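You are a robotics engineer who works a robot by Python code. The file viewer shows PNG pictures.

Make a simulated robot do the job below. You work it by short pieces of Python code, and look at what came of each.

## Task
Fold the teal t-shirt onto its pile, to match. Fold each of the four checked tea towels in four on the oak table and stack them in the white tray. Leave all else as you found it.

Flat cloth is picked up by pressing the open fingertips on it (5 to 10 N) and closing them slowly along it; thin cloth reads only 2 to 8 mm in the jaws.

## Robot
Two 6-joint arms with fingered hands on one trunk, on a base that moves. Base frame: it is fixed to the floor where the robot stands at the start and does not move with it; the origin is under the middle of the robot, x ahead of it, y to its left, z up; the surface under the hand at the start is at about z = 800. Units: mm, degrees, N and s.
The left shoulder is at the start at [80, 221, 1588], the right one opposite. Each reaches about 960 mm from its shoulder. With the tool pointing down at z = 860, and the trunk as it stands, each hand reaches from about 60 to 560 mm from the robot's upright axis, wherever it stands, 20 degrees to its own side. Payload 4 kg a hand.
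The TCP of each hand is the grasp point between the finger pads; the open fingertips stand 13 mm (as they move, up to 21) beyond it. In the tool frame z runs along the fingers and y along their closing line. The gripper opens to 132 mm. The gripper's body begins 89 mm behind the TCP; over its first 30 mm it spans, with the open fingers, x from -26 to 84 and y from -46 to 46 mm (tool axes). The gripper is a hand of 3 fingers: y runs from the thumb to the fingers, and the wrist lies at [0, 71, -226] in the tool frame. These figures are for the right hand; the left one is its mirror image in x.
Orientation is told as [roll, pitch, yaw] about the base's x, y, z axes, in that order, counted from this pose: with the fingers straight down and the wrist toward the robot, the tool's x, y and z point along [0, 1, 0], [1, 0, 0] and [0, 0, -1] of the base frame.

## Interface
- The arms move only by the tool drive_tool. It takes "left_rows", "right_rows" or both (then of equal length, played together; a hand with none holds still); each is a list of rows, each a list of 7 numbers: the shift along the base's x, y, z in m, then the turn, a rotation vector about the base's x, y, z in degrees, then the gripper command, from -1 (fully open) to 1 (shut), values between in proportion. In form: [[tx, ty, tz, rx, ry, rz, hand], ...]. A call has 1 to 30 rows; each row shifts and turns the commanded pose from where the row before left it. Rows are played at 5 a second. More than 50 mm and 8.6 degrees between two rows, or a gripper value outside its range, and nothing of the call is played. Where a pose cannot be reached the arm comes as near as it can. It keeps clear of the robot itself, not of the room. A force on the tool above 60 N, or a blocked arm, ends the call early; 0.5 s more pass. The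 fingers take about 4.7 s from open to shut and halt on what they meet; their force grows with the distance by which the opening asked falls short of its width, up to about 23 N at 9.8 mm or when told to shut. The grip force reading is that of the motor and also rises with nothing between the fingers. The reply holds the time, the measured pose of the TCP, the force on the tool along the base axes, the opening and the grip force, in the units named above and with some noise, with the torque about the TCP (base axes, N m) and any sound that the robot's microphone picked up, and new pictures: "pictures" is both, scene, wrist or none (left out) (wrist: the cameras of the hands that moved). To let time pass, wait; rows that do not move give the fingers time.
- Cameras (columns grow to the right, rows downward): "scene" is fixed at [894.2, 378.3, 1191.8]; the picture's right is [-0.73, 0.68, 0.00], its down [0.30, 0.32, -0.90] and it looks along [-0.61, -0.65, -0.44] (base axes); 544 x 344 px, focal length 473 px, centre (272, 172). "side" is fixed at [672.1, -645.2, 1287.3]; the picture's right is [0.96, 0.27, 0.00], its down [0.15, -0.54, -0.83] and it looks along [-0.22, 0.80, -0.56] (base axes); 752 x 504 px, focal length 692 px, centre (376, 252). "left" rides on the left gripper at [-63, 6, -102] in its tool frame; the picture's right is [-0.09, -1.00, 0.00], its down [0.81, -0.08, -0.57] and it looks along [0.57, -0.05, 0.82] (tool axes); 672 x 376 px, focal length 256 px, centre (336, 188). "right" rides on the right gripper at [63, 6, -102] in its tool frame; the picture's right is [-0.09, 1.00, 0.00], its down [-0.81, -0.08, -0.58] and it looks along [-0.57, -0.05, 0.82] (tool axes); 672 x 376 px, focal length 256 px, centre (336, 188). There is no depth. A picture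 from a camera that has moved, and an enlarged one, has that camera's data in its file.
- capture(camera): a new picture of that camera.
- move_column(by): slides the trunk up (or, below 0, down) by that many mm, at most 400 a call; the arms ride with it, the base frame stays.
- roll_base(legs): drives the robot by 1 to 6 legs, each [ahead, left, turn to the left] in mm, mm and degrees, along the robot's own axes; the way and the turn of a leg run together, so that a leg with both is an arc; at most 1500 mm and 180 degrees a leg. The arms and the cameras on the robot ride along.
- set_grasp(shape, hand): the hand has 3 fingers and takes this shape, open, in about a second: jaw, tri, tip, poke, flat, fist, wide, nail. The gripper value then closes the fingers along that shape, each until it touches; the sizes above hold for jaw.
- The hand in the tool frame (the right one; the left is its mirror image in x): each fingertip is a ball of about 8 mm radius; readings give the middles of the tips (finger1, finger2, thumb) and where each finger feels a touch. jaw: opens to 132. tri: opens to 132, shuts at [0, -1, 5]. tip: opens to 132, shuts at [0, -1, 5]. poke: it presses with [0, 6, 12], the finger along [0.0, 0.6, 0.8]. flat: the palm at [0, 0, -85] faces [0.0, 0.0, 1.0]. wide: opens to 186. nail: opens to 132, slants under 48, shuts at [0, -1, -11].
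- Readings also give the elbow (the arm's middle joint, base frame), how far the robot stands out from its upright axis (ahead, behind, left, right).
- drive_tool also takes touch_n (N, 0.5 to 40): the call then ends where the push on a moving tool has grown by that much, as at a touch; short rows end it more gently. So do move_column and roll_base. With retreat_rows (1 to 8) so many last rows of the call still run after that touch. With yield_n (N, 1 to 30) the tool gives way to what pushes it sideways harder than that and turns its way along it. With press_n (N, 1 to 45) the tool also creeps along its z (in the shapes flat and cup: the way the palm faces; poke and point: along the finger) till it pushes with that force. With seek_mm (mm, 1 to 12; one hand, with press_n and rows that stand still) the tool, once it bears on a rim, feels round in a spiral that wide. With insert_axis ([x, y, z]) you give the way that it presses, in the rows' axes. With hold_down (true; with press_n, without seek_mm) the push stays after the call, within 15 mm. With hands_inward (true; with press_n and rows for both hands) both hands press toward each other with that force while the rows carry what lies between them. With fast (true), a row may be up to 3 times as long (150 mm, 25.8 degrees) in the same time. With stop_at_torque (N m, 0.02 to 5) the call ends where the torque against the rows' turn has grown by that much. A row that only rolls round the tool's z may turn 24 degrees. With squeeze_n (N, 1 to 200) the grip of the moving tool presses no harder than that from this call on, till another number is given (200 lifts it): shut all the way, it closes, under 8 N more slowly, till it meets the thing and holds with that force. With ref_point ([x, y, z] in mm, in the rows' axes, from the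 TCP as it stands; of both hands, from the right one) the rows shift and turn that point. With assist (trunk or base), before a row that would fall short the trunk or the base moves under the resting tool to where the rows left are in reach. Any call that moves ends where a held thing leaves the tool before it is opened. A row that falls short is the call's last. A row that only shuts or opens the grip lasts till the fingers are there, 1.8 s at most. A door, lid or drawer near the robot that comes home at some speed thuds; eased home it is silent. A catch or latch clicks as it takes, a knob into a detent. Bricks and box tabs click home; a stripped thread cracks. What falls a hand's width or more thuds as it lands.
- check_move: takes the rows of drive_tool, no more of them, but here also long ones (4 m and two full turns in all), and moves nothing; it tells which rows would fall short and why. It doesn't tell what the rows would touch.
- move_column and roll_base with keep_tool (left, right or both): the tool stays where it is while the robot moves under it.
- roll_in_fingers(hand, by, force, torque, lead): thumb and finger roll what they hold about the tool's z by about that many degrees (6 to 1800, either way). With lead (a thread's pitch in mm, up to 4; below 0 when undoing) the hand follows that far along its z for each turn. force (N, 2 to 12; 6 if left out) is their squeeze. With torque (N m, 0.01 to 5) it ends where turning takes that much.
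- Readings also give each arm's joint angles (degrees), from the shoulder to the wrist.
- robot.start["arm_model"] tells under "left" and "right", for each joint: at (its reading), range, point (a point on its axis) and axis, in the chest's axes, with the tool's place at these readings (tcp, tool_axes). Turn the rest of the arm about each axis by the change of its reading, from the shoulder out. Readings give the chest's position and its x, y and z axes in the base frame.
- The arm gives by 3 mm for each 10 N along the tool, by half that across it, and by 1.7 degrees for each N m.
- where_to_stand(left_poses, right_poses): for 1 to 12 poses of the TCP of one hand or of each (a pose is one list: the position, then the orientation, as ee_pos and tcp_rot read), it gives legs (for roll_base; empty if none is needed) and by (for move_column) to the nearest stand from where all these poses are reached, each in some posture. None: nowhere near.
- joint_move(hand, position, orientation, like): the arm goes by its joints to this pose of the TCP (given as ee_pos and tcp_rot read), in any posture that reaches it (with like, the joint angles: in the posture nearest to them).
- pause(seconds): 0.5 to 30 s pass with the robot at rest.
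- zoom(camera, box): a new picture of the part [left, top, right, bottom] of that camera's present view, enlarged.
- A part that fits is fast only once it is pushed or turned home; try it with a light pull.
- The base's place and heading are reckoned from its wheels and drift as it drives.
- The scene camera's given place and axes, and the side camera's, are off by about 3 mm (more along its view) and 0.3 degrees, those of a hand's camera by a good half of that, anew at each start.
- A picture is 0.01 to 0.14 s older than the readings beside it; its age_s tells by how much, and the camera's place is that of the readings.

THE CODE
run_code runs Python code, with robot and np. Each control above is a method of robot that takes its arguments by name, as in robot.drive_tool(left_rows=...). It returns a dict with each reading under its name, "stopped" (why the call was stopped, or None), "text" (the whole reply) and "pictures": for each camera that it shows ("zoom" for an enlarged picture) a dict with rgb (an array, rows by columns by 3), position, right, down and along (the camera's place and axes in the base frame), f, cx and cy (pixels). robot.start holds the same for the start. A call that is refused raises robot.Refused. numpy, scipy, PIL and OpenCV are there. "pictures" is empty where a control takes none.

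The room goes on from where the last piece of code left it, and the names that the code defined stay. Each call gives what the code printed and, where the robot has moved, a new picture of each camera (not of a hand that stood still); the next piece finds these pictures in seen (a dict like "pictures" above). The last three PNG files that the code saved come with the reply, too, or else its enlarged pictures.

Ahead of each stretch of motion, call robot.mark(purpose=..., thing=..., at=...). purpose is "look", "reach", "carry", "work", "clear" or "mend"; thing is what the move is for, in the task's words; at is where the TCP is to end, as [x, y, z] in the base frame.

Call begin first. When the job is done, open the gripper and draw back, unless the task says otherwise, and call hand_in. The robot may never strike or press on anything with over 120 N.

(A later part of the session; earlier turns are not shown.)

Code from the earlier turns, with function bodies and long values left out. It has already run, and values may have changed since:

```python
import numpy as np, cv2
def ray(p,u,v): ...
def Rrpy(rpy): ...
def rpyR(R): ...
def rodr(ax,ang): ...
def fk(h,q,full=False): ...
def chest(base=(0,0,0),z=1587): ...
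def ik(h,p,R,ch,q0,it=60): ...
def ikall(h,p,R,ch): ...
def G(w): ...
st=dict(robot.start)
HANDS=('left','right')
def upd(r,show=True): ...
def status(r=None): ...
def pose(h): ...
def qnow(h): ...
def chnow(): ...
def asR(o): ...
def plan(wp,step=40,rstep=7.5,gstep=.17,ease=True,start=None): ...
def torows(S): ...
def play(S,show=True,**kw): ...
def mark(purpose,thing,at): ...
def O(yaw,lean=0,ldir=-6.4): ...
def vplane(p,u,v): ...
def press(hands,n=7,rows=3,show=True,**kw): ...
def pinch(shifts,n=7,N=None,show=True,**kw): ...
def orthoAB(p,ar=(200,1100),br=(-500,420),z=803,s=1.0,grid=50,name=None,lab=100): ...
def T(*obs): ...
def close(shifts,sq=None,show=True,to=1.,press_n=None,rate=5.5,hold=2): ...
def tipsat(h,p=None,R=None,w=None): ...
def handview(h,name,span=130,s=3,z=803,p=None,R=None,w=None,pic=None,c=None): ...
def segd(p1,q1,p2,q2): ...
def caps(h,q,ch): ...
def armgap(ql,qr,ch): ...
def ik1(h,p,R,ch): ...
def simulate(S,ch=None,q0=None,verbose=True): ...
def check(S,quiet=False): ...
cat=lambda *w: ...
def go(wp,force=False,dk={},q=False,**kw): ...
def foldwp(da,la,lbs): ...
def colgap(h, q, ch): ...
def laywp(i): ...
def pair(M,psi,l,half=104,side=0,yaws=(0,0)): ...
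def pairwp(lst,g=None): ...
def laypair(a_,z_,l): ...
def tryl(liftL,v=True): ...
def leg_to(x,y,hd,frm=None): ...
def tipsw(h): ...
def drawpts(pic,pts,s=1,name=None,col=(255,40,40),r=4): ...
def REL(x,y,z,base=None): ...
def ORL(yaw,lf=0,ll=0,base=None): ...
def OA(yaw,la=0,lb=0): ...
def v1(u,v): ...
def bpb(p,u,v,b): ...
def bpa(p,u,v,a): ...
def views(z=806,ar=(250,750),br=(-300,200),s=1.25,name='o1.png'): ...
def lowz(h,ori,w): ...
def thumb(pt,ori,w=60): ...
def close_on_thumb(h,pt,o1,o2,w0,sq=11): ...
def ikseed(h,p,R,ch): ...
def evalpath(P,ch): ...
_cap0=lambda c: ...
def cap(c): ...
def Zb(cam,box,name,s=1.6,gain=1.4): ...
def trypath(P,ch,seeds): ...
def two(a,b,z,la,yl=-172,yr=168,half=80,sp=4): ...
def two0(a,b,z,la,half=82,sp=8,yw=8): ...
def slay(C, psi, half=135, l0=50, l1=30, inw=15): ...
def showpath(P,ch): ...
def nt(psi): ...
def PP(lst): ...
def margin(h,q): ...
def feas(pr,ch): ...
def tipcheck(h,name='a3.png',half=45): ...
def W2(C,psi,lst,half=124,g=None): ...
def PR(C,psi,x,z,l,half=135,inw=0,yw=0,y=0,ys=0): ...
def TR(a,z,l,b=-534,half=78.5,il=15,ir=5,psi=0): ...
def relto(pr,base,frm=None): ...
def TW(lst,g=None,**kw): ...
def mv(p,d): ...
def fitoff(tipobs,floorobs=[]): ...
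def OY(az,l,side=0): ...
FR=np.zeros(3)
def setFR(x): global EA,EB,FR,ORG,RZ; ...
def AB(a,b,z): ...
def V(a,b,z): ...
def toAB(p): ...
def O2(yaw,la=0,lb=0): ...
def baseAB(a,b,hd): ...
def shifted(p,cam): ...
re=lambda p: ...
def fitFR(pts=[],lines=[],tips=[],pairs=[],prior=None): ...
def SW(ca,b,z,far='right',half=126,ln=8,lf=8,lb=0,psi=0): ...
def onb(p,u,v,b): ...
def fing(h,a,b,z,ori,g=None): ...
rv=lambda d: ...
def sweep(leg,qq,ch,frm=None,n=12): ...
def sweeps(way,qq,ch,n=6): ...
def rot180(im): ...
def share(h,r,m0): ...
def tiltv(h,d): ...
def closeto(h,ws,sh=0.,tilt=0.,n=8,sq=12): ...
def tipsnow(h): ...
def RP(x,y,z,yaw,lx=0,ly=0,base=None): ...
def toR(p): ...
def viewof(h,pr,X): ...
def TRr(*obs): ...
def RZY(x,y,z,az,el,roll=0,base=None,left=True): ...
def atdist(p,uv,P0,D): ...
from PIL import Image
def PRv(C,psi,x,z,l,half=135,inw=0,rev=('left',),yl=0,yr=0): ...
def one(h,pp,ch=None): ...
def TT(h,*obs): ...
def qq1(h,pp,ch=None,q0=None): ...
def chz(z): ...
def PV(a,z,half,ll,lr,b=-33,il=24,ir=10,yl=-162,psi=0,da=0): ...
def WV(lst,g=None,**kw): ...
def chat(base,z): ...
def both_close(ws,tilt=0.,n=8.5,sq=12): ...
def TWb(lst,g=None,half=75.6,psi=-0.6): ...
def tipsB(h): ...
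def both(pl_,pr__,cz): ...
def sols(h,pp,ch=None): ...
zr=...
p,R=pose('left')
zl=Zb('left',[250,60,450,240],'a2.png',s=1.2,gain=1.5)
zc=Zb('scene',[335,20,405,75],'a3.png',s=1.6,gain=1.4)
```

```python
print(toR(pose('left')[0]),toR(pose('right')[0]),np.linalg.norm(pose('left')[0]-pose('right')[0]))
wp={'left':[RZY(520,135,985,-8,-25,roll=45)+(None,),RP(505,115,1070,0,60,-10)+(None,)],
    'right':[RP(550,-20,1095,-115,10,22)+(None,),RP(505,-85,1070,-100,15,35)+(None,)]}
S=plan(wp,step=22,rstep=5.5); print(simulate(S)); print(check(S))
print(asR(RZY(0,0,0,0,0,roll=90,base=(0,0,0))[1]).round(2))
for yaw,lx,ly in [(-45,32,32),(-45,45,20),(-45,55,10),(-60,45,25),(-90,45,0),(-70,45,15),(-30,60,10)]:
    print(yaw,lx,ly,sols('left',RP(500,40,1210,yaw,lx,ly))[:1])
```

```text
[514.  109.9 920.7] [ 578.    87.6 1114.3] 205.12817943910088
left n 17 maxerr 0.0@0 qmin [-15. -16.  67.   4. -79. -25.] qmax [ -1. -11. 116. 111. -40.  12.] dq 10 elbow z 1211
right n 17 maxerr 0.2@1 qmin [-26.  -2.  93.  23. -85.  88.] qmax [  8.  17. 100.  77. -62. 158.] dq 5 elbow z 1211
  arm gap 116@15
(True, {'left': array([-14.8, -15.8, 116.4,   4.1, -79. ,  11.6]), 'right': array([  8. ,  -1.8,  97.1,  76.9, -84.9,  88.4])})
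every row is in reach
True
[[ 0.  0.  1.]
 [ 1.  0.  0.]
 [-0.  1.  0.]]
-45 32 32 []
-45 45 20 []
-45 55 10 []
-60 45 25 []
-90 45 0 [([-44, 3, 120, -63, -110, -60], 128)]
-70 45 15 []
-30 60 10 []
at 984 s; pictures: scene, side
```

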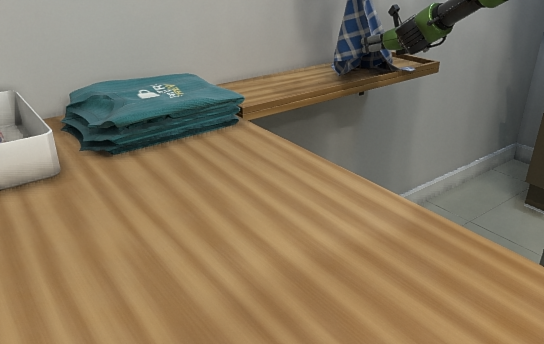

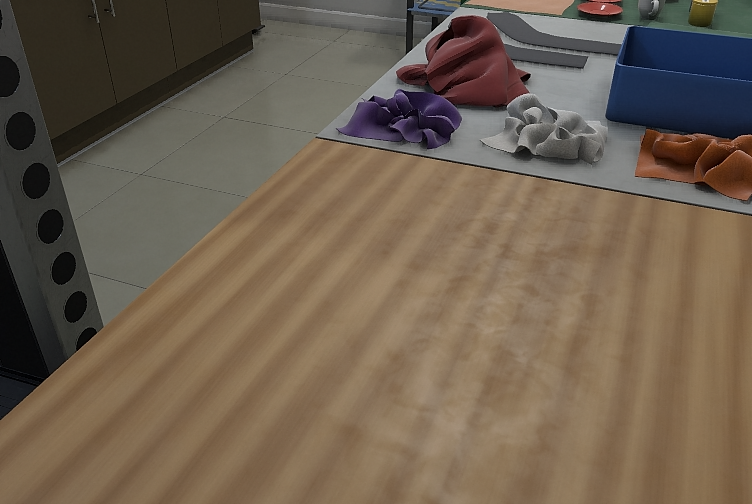

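```python
for z in (1130,1180):
  for x,y in ((500,60),(540,120)):
    print('z',z,'x,y',x,y)
    for az in (0,20,45):
        print('   az',az,[(el,roll,(lambda s: s[0][0] if s else None)(sols('left',RZY(x,y,z,az,el,roll=roll)))) for el,roll in ((-45,180),(-30,180),(-30,150),(-15,150))])
for z in (850,900):
    print(z,sols('right',RZY(500,40,z,45,-10,left=False))[:1],sols('right',RZY(450,-10,z,45,-10,left=False))[:1])
```

```text
z 1130 x,y 500 60
   az 0 [(-45, 180, [-42, -3, 113, -59, -102, -49]), (-30, 180, [-46, -8, 110, -68, -95, -31]), (-30, 150, [-43, -7, 114, -50, -102, -12]), (-15, 150, [-47, -11, 109, -59, -92, 5])]
   az 20 [(-45, 180, None), (-30, 180, [-48, 2, 99, -70, -115, -23]), (-30, 150, None), (-15, 150, [-50, 0, 98, -60, -112, 17])]
   az 45 [(-45, 180, None), (-30, 180, None), (-30, 150, None), (-15, 150, None)]
z 1130 x,y 540 120
   az 0 [(-45, 180, [-30, -3, 113, -56, -93, -55]), (-30, 180, [-33, -9, 111, -65, -83, -36]), (-30, 150, [-30, -7, 114, -47, -93, -20]), (-15, 150, [-33, -12, 110, -57, -80, -2])]
   az 20 [(-45, 180, [-34, 5, 104, -61, -111, -42]), (-30, 180, [-38, 1, 101, -70, -106, -27]), (-30, 150, [-35, 2, 105, -51, -111, -3]), (-15, 150, [-39, -2, 100, -60, -102, 11])]
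   az 45 [(-45, 180, None), (-30, 180, None), (-30, 150, None), (-15, 150, None)]
z 1180 x,y 500 60
   az 0 [(-45, 180, [-42, -1, 119, -61, -106, -56]), (-30, 180, [-46, -7, 117, -69, -98, -39]), (-30, 150, [-43, -5, 120, -52, -107, -19]), (-15, 150, [-47, -10, 117, -60, -96, -2])]
   az 20 [(-45, 180, None), (-30, 180, None), (-30, 150, None), (-15, 150, None)]
   az 45 [(-45, 180, None), (-30, 180, None), (-30, 150, None), (-15, 150, None)]
z 1180 x,y 540 120
   az 0 [(-45, 180, [-30, -1, 119, -57, -97, -62]), (-30, 180, [-33, -8, 118, -65, -87, -44]), (-30, 150, [-30, -5, 121, -48, -99, -26]), (-15, 150, [-33, -11, 118, -56, -85, -9])]
   az 20 [(-45, 180, [-34, 7, 110, -64, -115, -50]), (-30, 180, [-38, 2, 108, -72, -108, -35]), (-30, 150, None), (-15, 150, [-39, -1, 108, -62, -106, 4])]
   az 45 [(-45, 180, None), (-30, 180, None), (-30, 150, None), (-15, 150, None)]
850 [] []
900 [([-9, 20, 12, 97, -76, -51], 186)] [([0, 3, 40, 88, -81, -40], 145)]
at 984 s; pictures: none, as the robot has not moved
```

```python
mark('carry','blue tea towel',AB(135,-115,1070))
r=go(wp,step=22,rstep=5.5,q=True)
zc=Zb('scene',[300,0,480,110],'a2.png',s=1.8,gain=1.3)
b0=st['robot x, y, heading']; print('base',toAB([b0[0],b0[1],0]),b0[2]-FR[2])
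B0=baseAB(-345,-30,-6.4); print(leg_to(*B0))
```

```text
t 987.5 stopped None base [-296.1, 108.8, -97.6] chest [-293.6, 108.1, 1586.3]
  left [-249.1, -407.2, 1070.1] [-16.3, -59.5, -88.1] F [-0.7, 1.1, 1.7] w 4.3 gf 12.5 q [-15. -16. 117.   4. -79.  12.]
  right [-447.2, -380.5, 1070.7] [9.9, 36.9, 165.7] F [1.2, -0.5, 1.0] w 5.9 gf 11.5 q [  8.  -2.  98.  77. -85.  89.]
    left joints allow a turn about the tool's z of [190.0, -150.0]
    right joints allow a turn about the tool's z of [70.0, -50.0]
base [-304.4   62.6    0. ] -93.74211928297741
[38.196219495358534, -104.89093640090873, 87.34211928297742]
at 988 s; pictures: scene, right, left, side, a2.png
```

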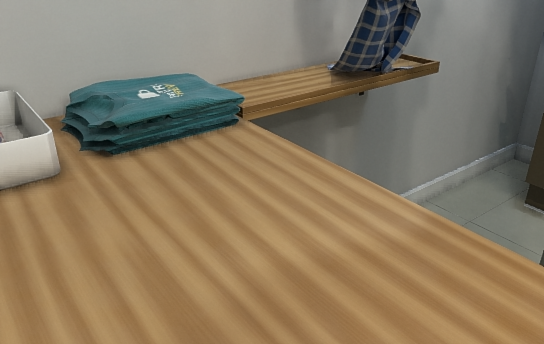

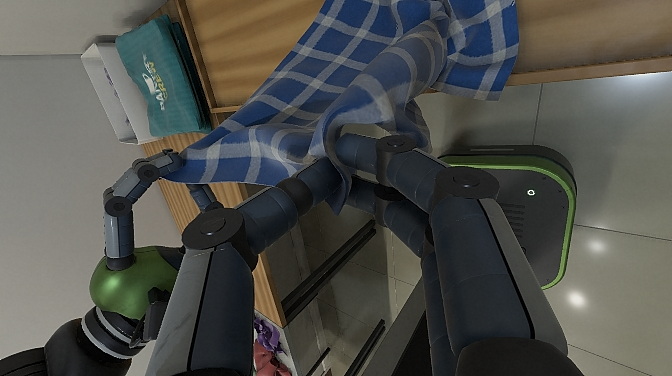

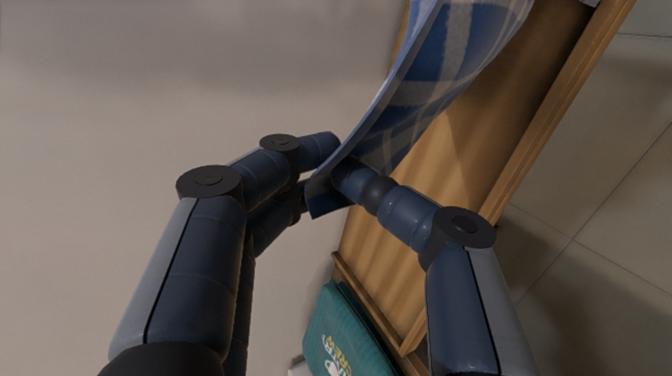

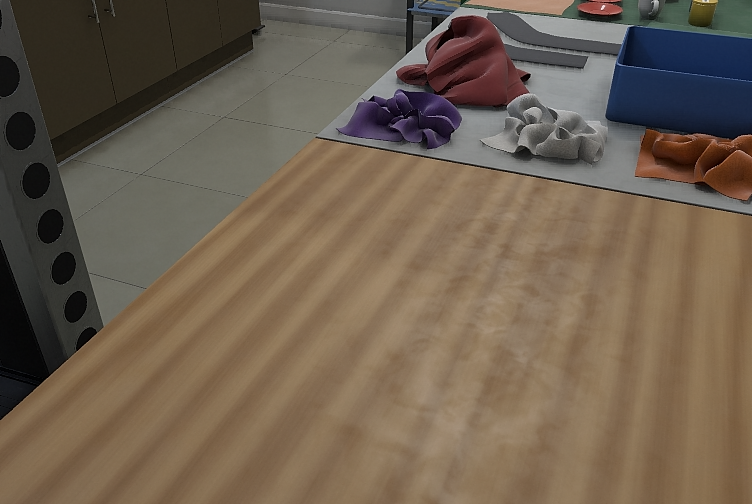

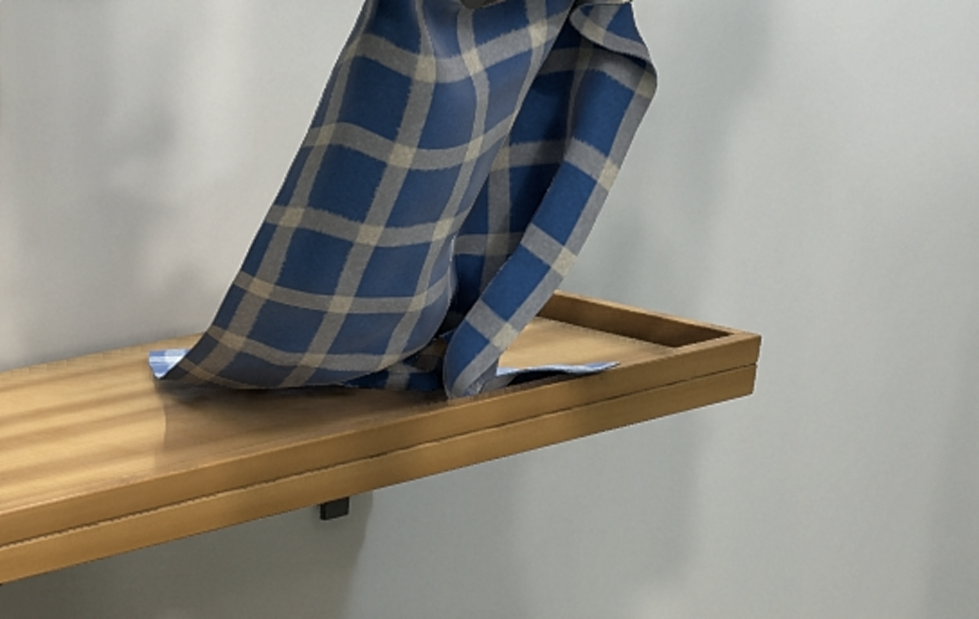

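```python
B0=baseAB(-350,25,-6.4)
r=robot.roll_base(legs=[leg_to(*B0)]); upd(r)
print([toAB(pose(h)[0]).round() for h in HANDS])
tipcheck('left')
```

```text
t 992.8 stopped None base [-344.8, 80.9, -8.8] chest [-342.3, 80.1, 1586.3]
  left [173.4, 115.4, 1069.8] [-16.4, -59.5, 1.1] F [-1.1, -0.7, 2.2] w 3.8 gf 12.0 q [-15. -16. 117.   4. -79.  12.]
  right [143.3, -82.4, 1070.9] [10.3, 37.0, -105.0] F [0.4, 0.0, 0.7] w 5.8 gf 11.9 q [  8.  -2.  98.  77. -85.  88.]
[array([ 156.,  153., 1070.]), array([ 162.,  -47., 1071.])]
at 993 s; pictures: scene, right, left, side, a3.png
```

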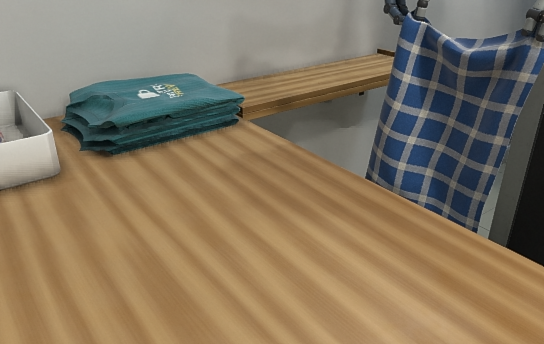

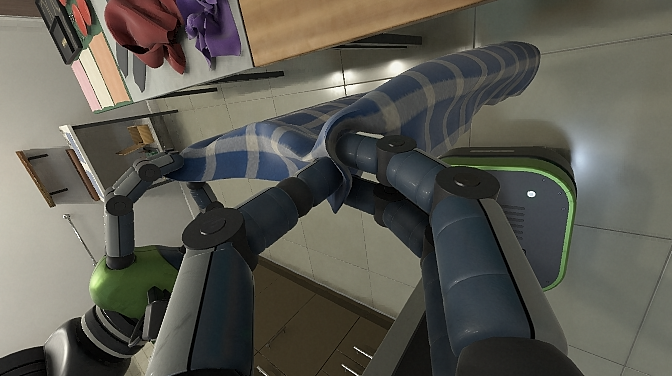

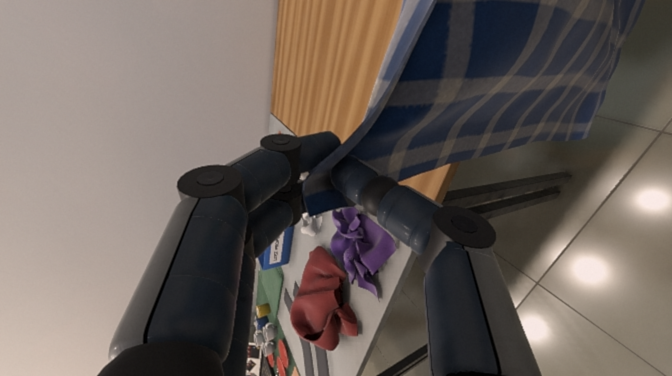

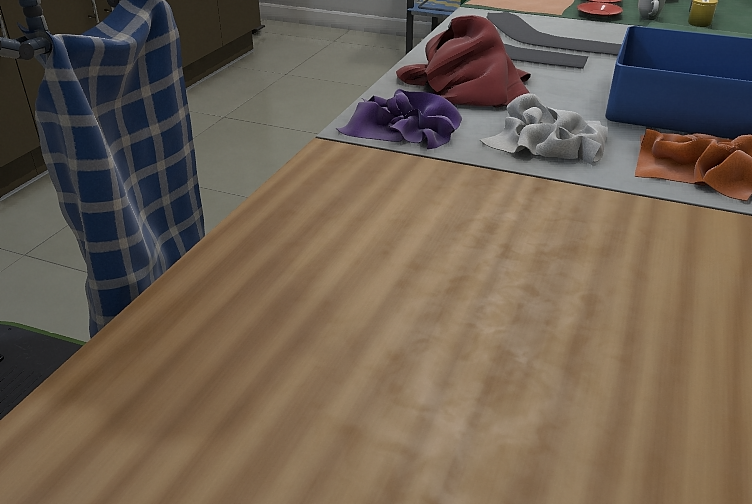

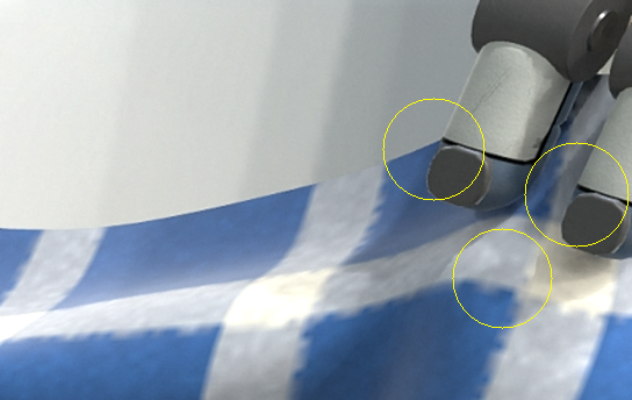

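```python
for yaw in (60,75,90):
    for lx,ly in ((0,0),(15,0),(25,0),(25,-15)):
        print(yaw,lx,ly,qq1('left',RP(490,20,1205,yaw,lx,ly),q0=[-20,5,110,40,-90,100]))
wp={'left':[RP(500,80,1135,35,50,-12)+(None,),RP(490,20,1205,80,20,-5)+(None,)],
    'right':[RP(508,-80,1045,-70,22,33)+(None,),RZY(510,-55,1020,50,-50,left=False)+(None,)]}
S=plan(wp,step=18,rstep=5); print(simulate(S)); print(check(S))
print([round(np.linalg.norm(a[0]-b[0])) for a,b in zip(S['left'],S['right'])])
```

```text
60 0 0 ([-17, 17, 110, 49, -115, 108], 39.8, 0)
60 15 0 ([-20, 12, 118, 39, -115, 98], 13.3, 0)
60 25 0 ([-22, 9, 123, 33, -113, 93], 0.0, 2)
60 25 -15 ([-13, 5, 123, 49, -107, 87], 0.0, 8)
75 0 0 ([-17, 18, 110, 46, -115, 118], 9.6, 0)
75 15 0 ([-20, 12, 120, 37, -110, 110], 0.0, 5)
75 25 0 ([-22, 6, 126, 32, -103, 103], 0.0, 12)
75 25 -15 ([-13, 2, 125, 49, -96, 97], 0.0, 18)
90 0 0 ([-18, 17, 113, 41, -110, 129], 0.0, 4)
90 15 0 ([-20, 9, 123, 33, -101, 120], 0.0, 13)
90 25 0 ([-23, 3, 128, 28, -92, 114], 0.0, 19)
90 25 -15 ([-13, -1, 127, 47, -86, 108], 0.1, 19)
left n 20 maxerr 0.2@1 qmin [ -18.  -16.  116.    4. -101.   12.] qmax [-11.   7. 126.  39. -79. 109.] dq 7 elbow z 1210
right n 20 maxerr 0.1@10 qmin [  -1.   -2.   91.   54. -101.   33.] qmax [  8.   2.  97.  77. -85.  88.] dq 4 elbow z 1211
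  arm gap 74@20
(True, {'left': array([ -18.1,    6.8,  124.2,   39.1, -101.1,  108.7]), 'right': array([  -1.2,    1.5,   91.4,   54. , -100.8,   33.3])})
every row is in reach
True
[200, 198, 194, 191, 189, 187, 185, 184, 184, 184, 184, 184, 185, 186, 188, 190, 192, 194, 197, 199, 201]
at 997 s; pictures: scene, side
```

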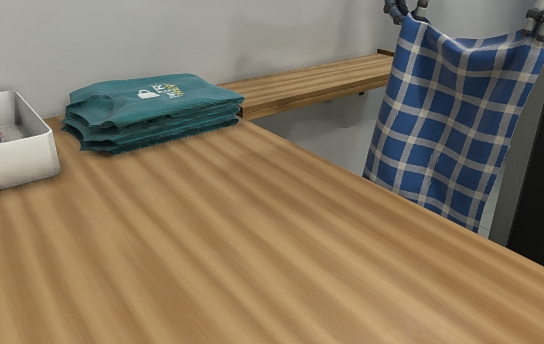

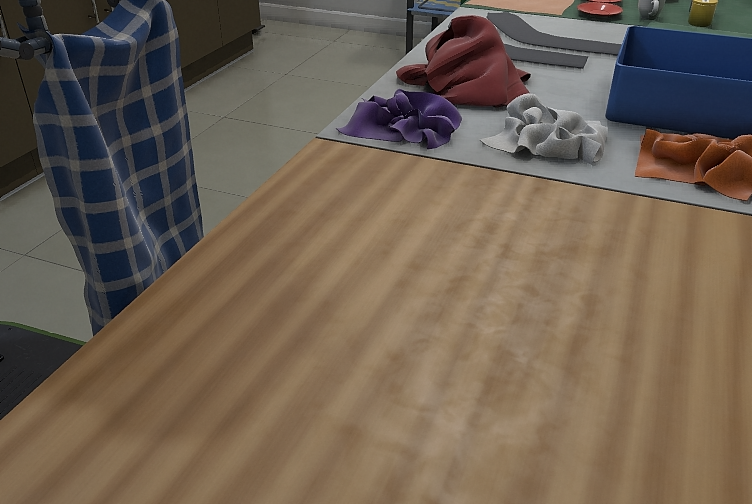

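```python
mark('work','blue tea towel, regrip at its second corner',RZY(512,-58,1005,50,-50)[0])
wp={'left':[RP(500,80,1125,35,48,-12)+(None,),RP(488,18,1188,80,12,-8)+(None,)],
    'right':[RP(508,-82,1040,-70,22,33)+(None,),RZY(512,-58,1008,50,-50,left=False)+(None,)]}
r=go(wp,step=18,rstep=5)
zs=Zb('side',[0,0,260,300],'a1.png',s=1.3,gain=1.4)
zc=Zb('scene',[340,0,544,200],'a2.png',s=1.6,gain=1.3)
```

```text
left n 21 maxerr 0.2@1 qmin [ -15.  -16.  116.    4. -104.   12.] qmax [-11.   9. 123.  46. -79. 111.] dq 6 elbow z 1210
right n 21 maxerr 0.1@10 qmin [  -1.   -2.   89.   54. -100.   31.] qmax [  8.   2.  97.  77. -85.  88.] dq 4 elbow z 1211
  arm gap 74@21
t 1001.3 stopped None base [-344.8, 80.9, -8.8] chest [-341.1, 79.1, 1586.3]
  left [139.9, 22.9, 1186.8] [-13.1, 5.8, 70.3] F [-0.4, -0.3, -2.0] w 2.9 gf 11.6 q [ -16.    8.  119.   46. -103.  111.]
  right [152.2, -56.1, 1008.7] [39.9, 0.1, -48.7] F [-0.1, 1.2, 3.4] w 5.8 gf 11.9 q [  -1.    2.   90.   54. -100.   32.]
    left joints allow a turn about the tool's z of [20.0, -60.0]
    right joints allow a turn about the tool's z of [120.0, -210.0]
at 1002 s; pictures: scene, right, left, side, a1.png, a2.png
```

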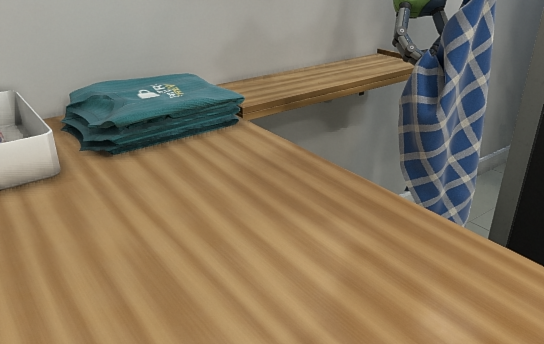

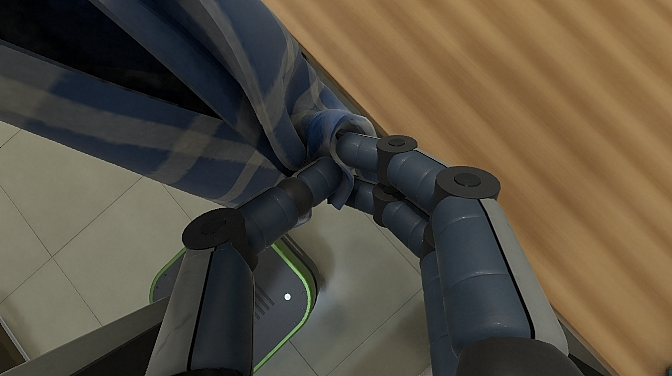

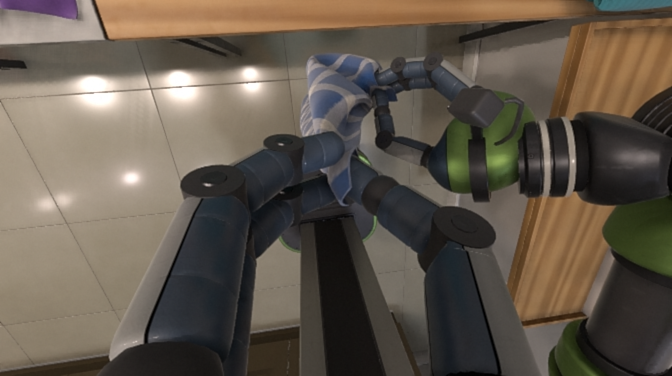

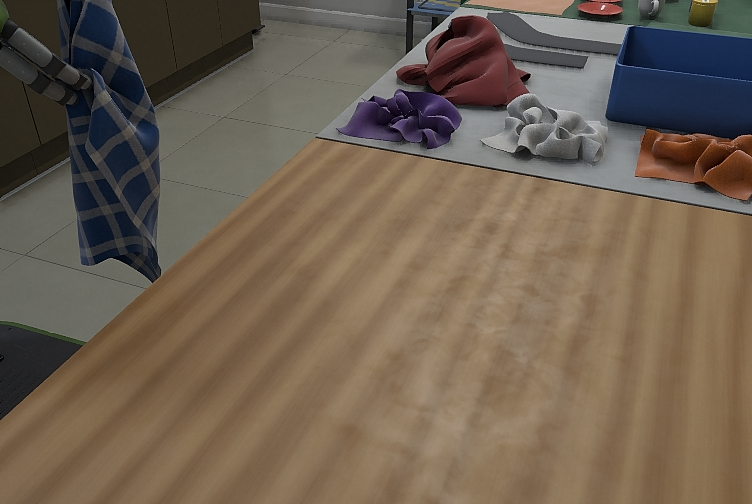

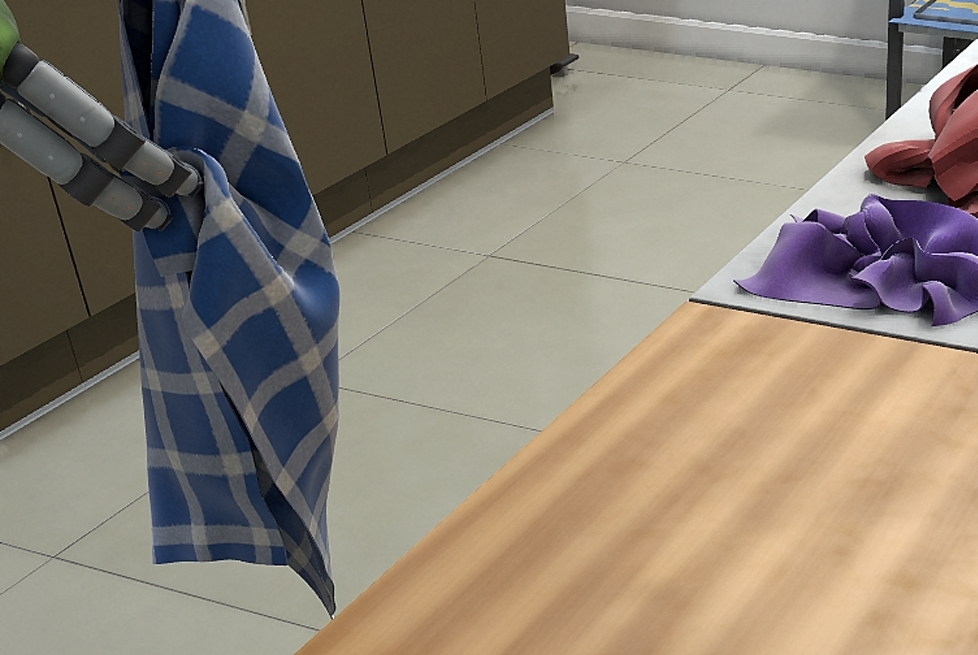

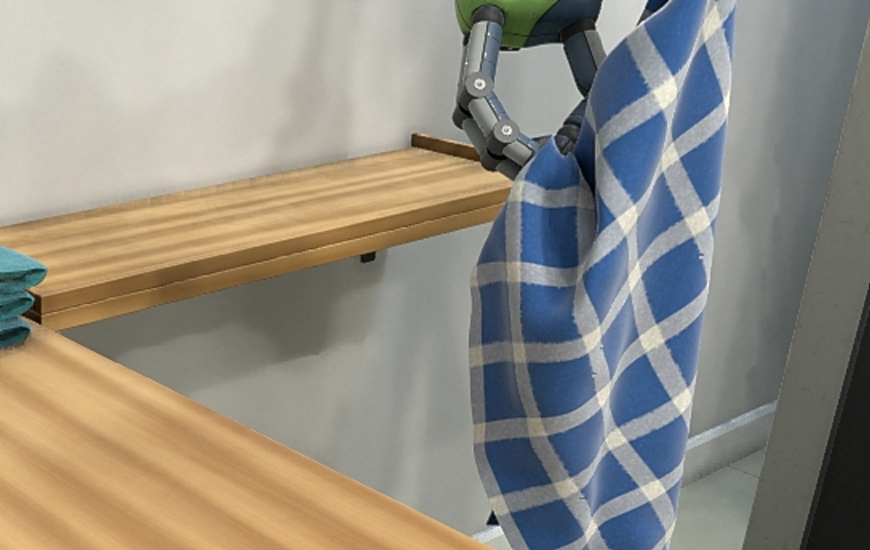

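```python
mark('reach','blue tea towel, second corner',RZY(505,-25,945,50,-15)[0])
r=go({'right':[RZY(511,-57,1009,50,-50,left=False)+(G(24),),RZY(480,-92,1020,50,-42,left=False)+(G(40),),RZY(450,-115,965,50,-18,left=False)+(G(40),)]},step=20,rstep=6,gstep=.09)
robot.pause(seconds=1.0)
zs=Zb('side',[20,30,220,230],'a1.png',s=1.3,gain=1.4)
zc=Zb('scene',[380,20,520,160],'a2.png',s=1.6,gain=1.3)
pr_=cap('right'); Image.fromarray(np.clip(pr_['rgb']*1.5,0,255).astype(np.uint8)).resize((1008,564)).save('a3.png')
```

```text
right n 12 maxerr 0.1@5 qmin [  -1.   -7.   70.   54. -103.  -18.] qmax [  20.    2.   94.   68. -100.   32.] dq 11 elbow z 1210
  arm gap 74@4
t 1006.4 stopped None base [-344.8, 80.9, -8.8] chest [-341.8, 78.9, 1586.3]
  left [140.2, 22.9, 1187.6] [-13.1, 5.9, 70.4] F [-0.2, 0.2, 0.3] w 2.9 gf 12.1 q [ -15.    8.  119.   46. -103.  111.]
  right [82.7, -100.3, 964.5] [72.1, -0.1, -49.2] F [-0.4, 1.2, 1.4] w 38.7 gf 0.1 q [  20.   -5.   71.   69. -102.  -18.]
    right joints allow a turn about the tool's z of [180.0, -150.0]
at 1009 s; pictures: scene, right, side, a1.png, a2.png, a3.png
```

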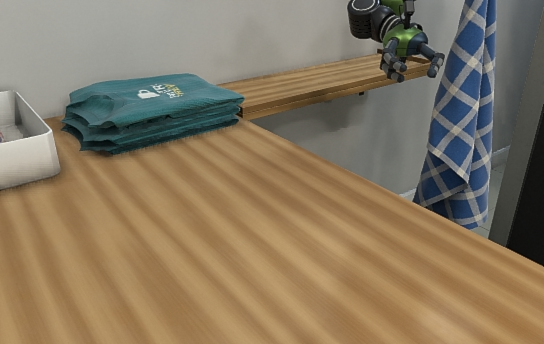

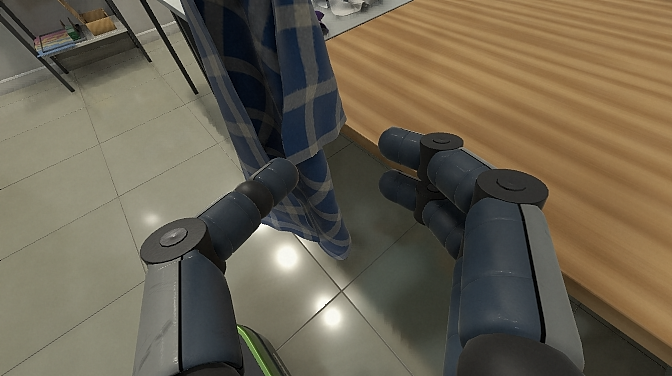

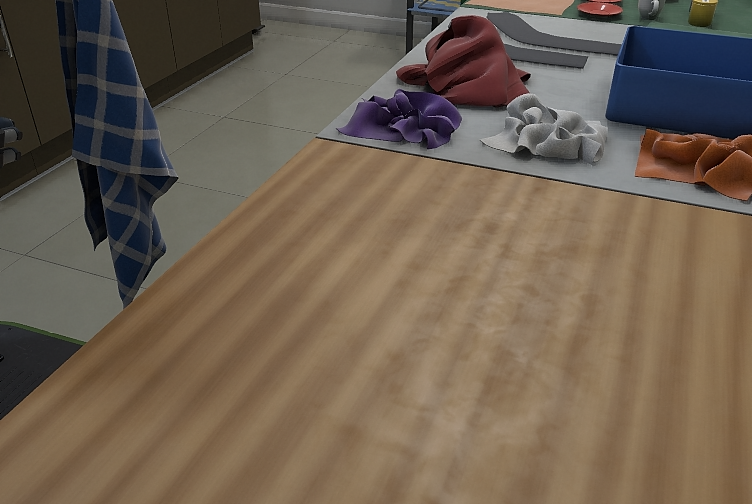

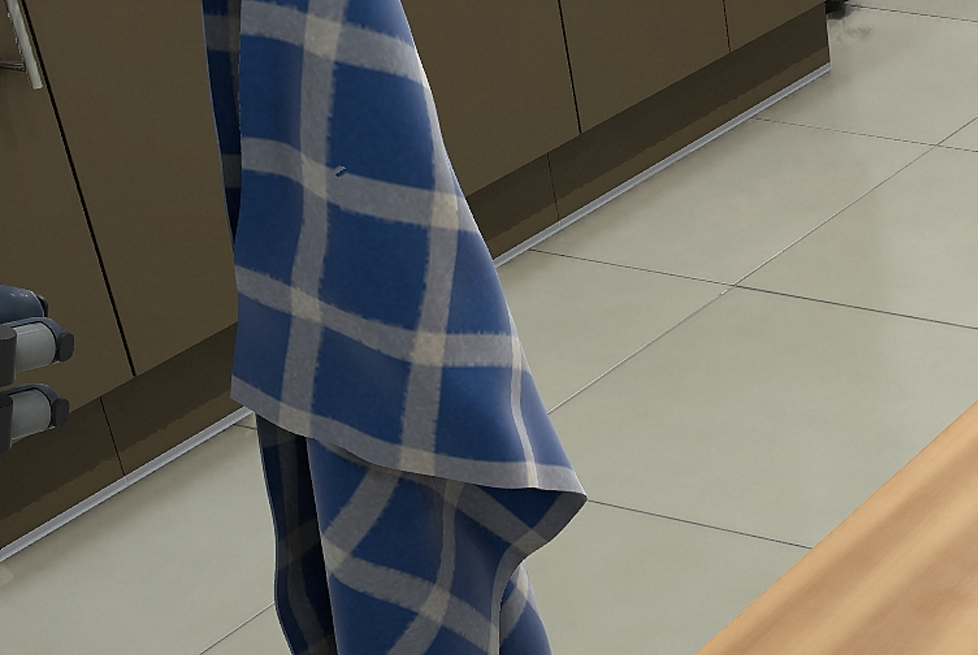

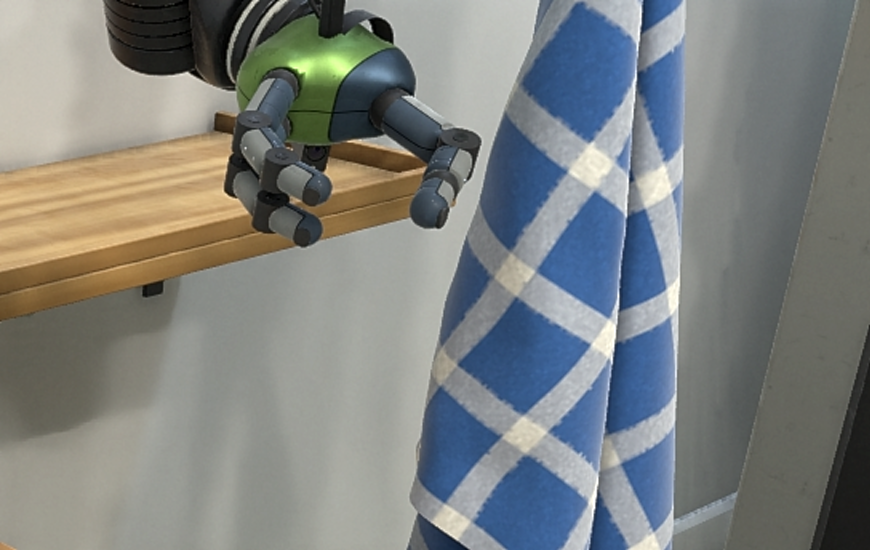

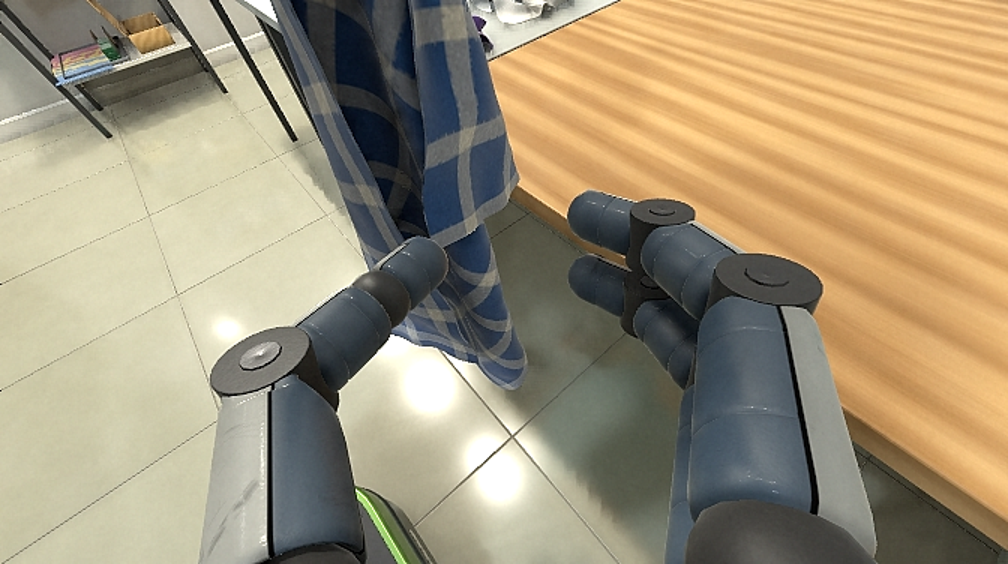

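```python
tp=tipsB('right'); print(st['right_fingertips'])
fitFR(tips=[(zc,tp[0],(315,187)),(zc,tp[1],(305,230)),(zc,tp[2],(429,208)),(zs,tp[0],(52,343)),(zs,tp[1],(47,410))],prior=3)
zs=Zb('side',[50,70,190,200],'a1.png',s=1.3,gain=1.6)
zr=Zb('right',[210,40,380,200],'a2.png',s=1.5,gain=2.0)
print(zs['rgb'].shape,zr['rgb'].shape)
```

```text
[[11.8, 27.1, 6.1], [-12.3, 28.4, 4.6], [-0.2, -29.9, 4.2]]
FR [ -4.8 -13.3  -4.2] res [ 1.3  5.2 -1.1  4.   2.1  5.1 -0.1  2.6 -2.4  4.5]
(655, 978, 3) (564, 1008, 3)
at 1010 s; pictures: a1.png, a2.png
```

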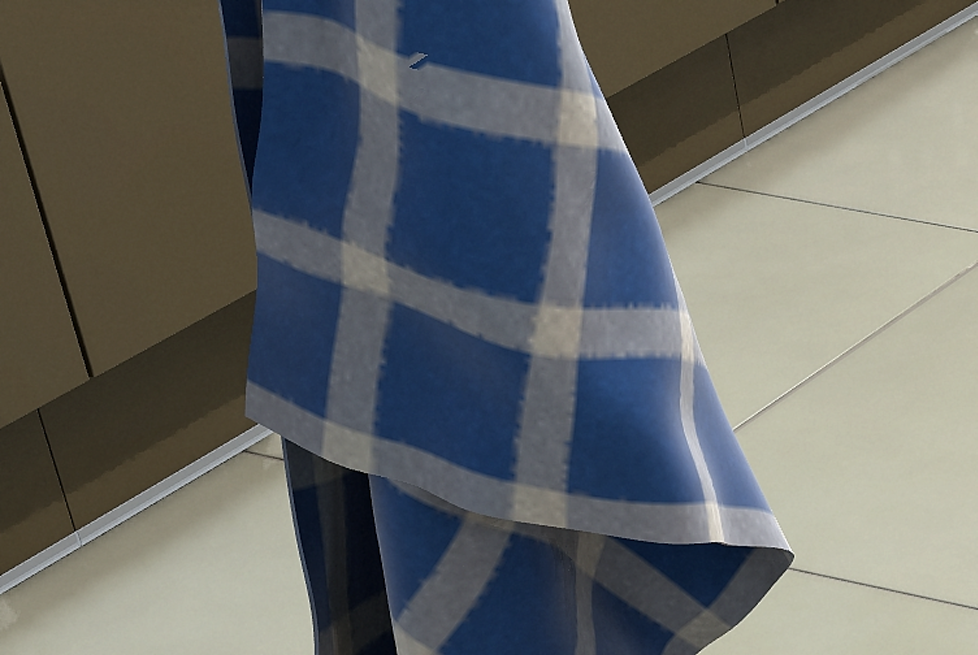

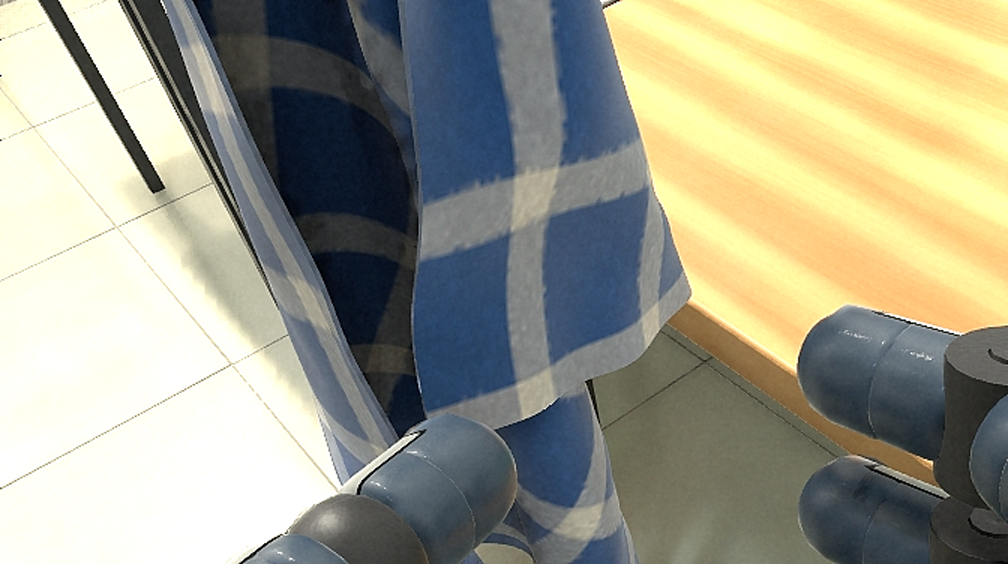

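```python
TT('right',(zs,349,448),(zr,535,392))
TT('right',(zs,364,266),(zr,533,200))
TT('right',(zs,256,232),(zr,420,232))
TT('right',(zs,248,385),(zr,426,413))
TT('right',(zs,540,507),(zr,650,325))
# left long edge and inner wall seen only by the hand camera: rays
for uv in ((285,290),(350,430),(330,235)):
    o,d=ray(zr,*uv); print([toR(o+d*t).round() for t in (200,260,320)])
```

```text
[478.8 -29.7 901. ] tool [-35.  -32.7  98. ] [(-3.0, 6.3), (-2.6, -6.4)]
[492.2 -24.9 947.3] tool [ 12.8 -25.6  95.5] [(-3.3, 12.4), (-5.9, -13.8)]
[464.6 -26.7 953.7] tool [ 13.  -45.4  75.2] [(-1.9, 7.9), (-4.5, -9.3)]
[451.4 -28.5 913.2] tool [-28.6 -54.4  78.2] [(-2.3, 5.0), (-2.4, -5.4)]
[524.1 -20.1 887.9] tool [-36.3  -4.5 136.9] [(-3.4, 7.5), (-2.6, -6.7)]
[array([439., -14., 946.]), array([450.,  35., 913.]), array([460.,  84., 880.])]
[array([434., -32., 922.]), array([443.,  12., 882.]), array([452.,  56., 842.])]
[array([452., -14., 952.]), array([467.,  35., 920.]), array([481.,  85., 889.])]
at 1010 s; pictures: none, as the robot has not moved
```

```python
gp=np.array([471,-30,921.]); AZ,EL=30,-20
zt=np.array([np.cos(np.radians(AZ))*np.cos(np.radians(EL)),np.sin(np.radians(AZ))*np.cos(np.radians(EL)),np.sin(np.radians(EL))])
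GP=RZY(*gp,AZ,EL,left=False); SO=RZY(*(gp-58*zt+[0,-3,0]),AZ,EL,left=False)
mark('reach','blue tea towel, second corner',GP[0])
S=plan({'right':[SO+(G(36),),GP+(G(36),)]},step=16,rstep=4); print(simulate(S),check(S))
r=go({'right':[SO+(G(36),)]},step=16,rstep=4,q=True)
if r:
    zs=Zb('side',[20,70,190,200],'a1.png',s=1.3,gain=1.6)
    zr=Zb('right',[230,40,430,230],'a2.png',s=1.5,gain=2.0)
```

```text
right n 10 maxerr 0.0@0 qmin [  -6.  -18.   68.   69. -102.  -18.] qmax [ 20.  -5.  79.  89. -62. -13.] dq 7 elbow z 1210
  arm gap 181@10
every row is in reach
(True, {'right': array([ -5.6,  -9.8,  68. ,  88.9, -61.9, -15.1]), 'left': array([ -15.4,    8.4,  119.3,   46. , -103.3,  111.4])}) True
t 1011.9 stopped None base [-344.8, 80.9, -8.8] chest [-342.3, 79.2, 1586.3]
  left [140.3, 23.0, 1187.6] [-13.1, 5.9, 70.4] F [-0.1, 0.4, 0.3] w 2.9 gf 11.9 q [ -15.    8.  119.   46. -103.  111.]
  right [64.4, -43.1, 940.6] [70.0, 0.1, -68.7] F [-0.9, 1.0, 1.2] w 35.6 gf 0.0 q [  2. -19.  80.  84. -69. -13.]
    right joints allow a turn about the tool's z of [80.0, -240.0]
at 1012 s; pictures: scene, right, side, a1.png, a2.png
```

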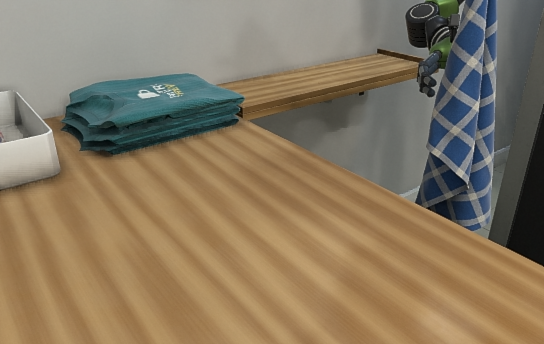

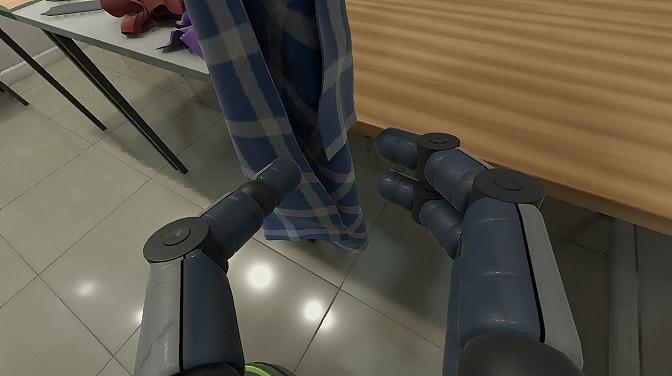

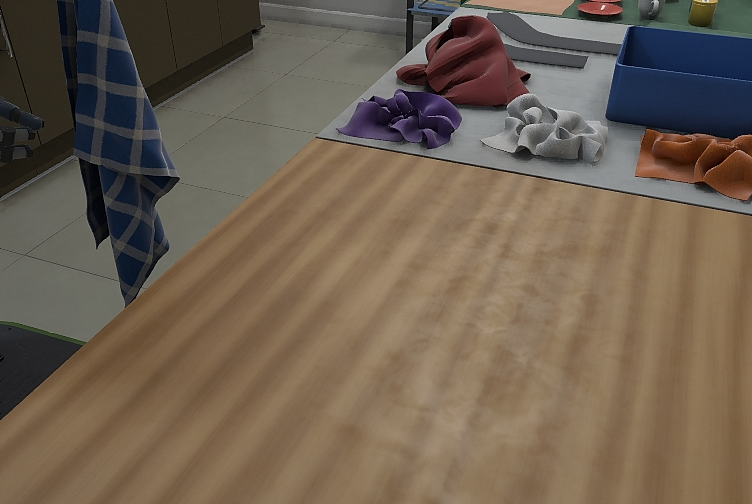

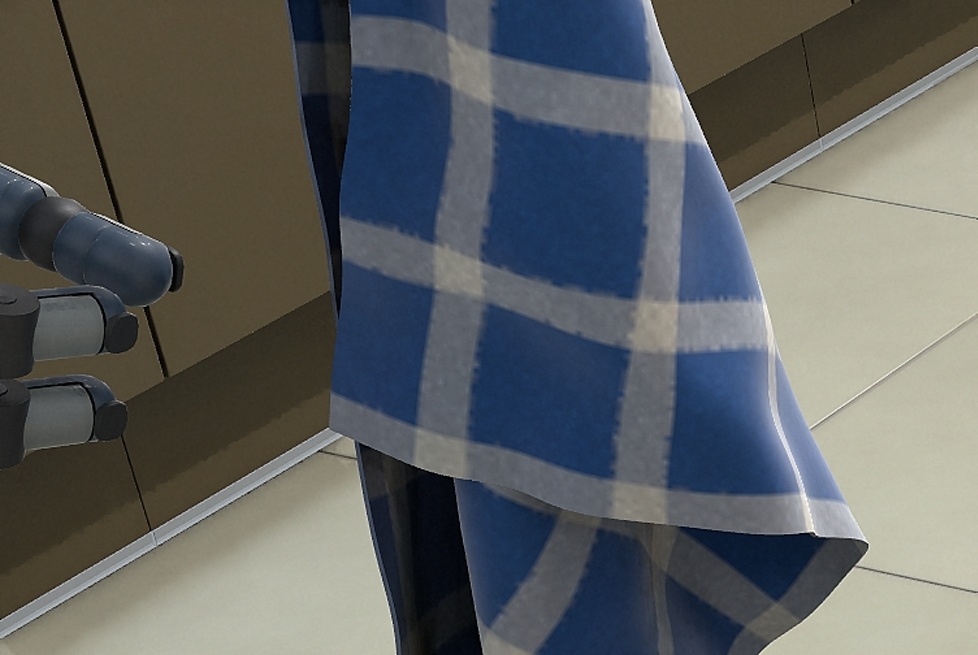

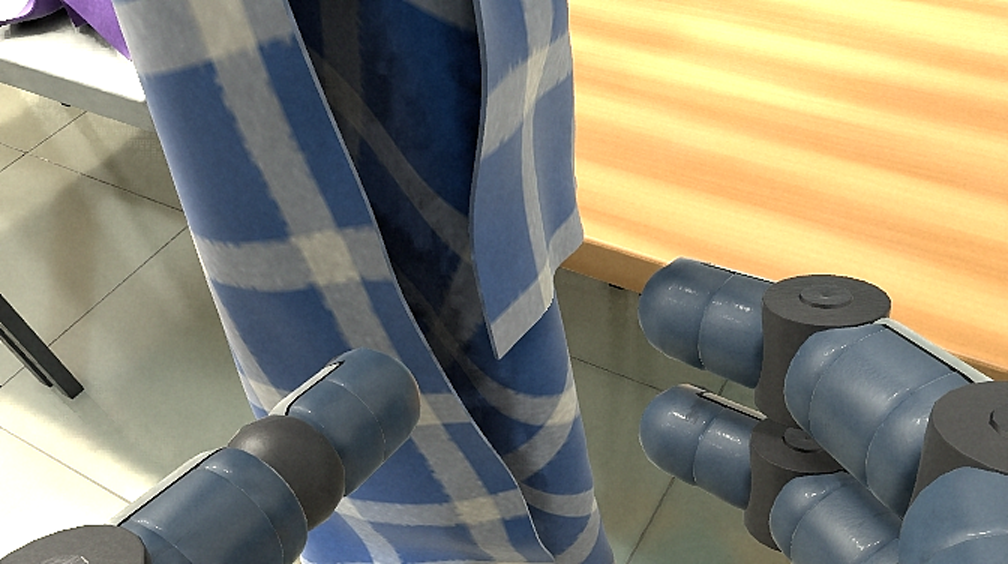

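```python
TT('right',(zs,331,430),(zr,499,358))
TT('right',(zs,441,456),(zr,541,290))
TT('right',(zs,343,237),(zr,484,125))
edge=np.array([(290,0),(305,100),(320,200),(338,320),(356,445),(370,520),(392,620)],float)
E=np.array([np.interp(np.linspace(0,6,120),range(7),edge[:,k]) for k in (0,1)]).T
for uv in ((295,35),(385,255),(455,400)):
    best=min(E,key=lambda e: sum(np.hypot(*x) for x in TRr((zs,*e),(zr,*uv))[1]))
    TT('right',(zs,*best),(zr,*uv))
```

```text
[454.  -32.7 903.6] tool [-21.   -8.1  50.4] [(-3.2, 4.3), (-2.9, -4.6)]
[481.9 -28.5 898.9] tool [-16.5   2.2  76.7] [(-4.0, 6.0), (-3.5, -5.7)]
[468.3 -27.6 953.4] tool [30.9 -5.5 47.4] [(-3.0, 7.7), (-5.4, -9.5)]
[449.   -8.  974.5] tool [ 48.3 -32.1  33.8] [(0.1, -0.8), (1.0, 1.5)]
[448.4 -13.5 930.7] tool [  6.  -27.6  45.6] [(0.5, -0.9), (0.9, 1.3)]
[449.3 -21.  885.3] tool [-37.6 -20.6  58.4] [(0.1, -0.1), (0.2, 0.3)]
at 1012 s; pictures: none, as the robot has not moved
```

```python
p,R=pose('right')
r=go({'right':[(p+R@np.array([0,4,26.]),R,G(24)),(p+R@np.array([0,4,66.]),R,G(24))]},step=14,gstep=.1,q=True)
zr=Zb('right',[250,60,420,250],'a1.png',s=1.3,gain=1.9)
zs=Zb('side',[20,70,190,200],'a2.png',s=1.3,gain=1.6)
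```

```text
t 1013.6 stopped None base [-344.8, 80.9, -8.8] chest [-341.7, 79.2, 1586.3]
  left [140.3, 23.2, 1187.5] [-13.1, 5.9, 70.4] F [-0.3, 0.6, 0.2] w 2.9 gf 11.8 q [ -15.    8.  119.   46. -103.  111.]
  right [123.7, -24.3, 918.1] [70.1, 0.1, -68.7] F [-1.4, 1.1, 1.6] w 23.2 gf 0.1 q [ -5.  -9.  66.  89. -63. -16.]
    right joints allow a turn about the tool's z of [80.0, -240.0]
at 1014 s; pictures: scene, right, side, a1.png, a2.png
```

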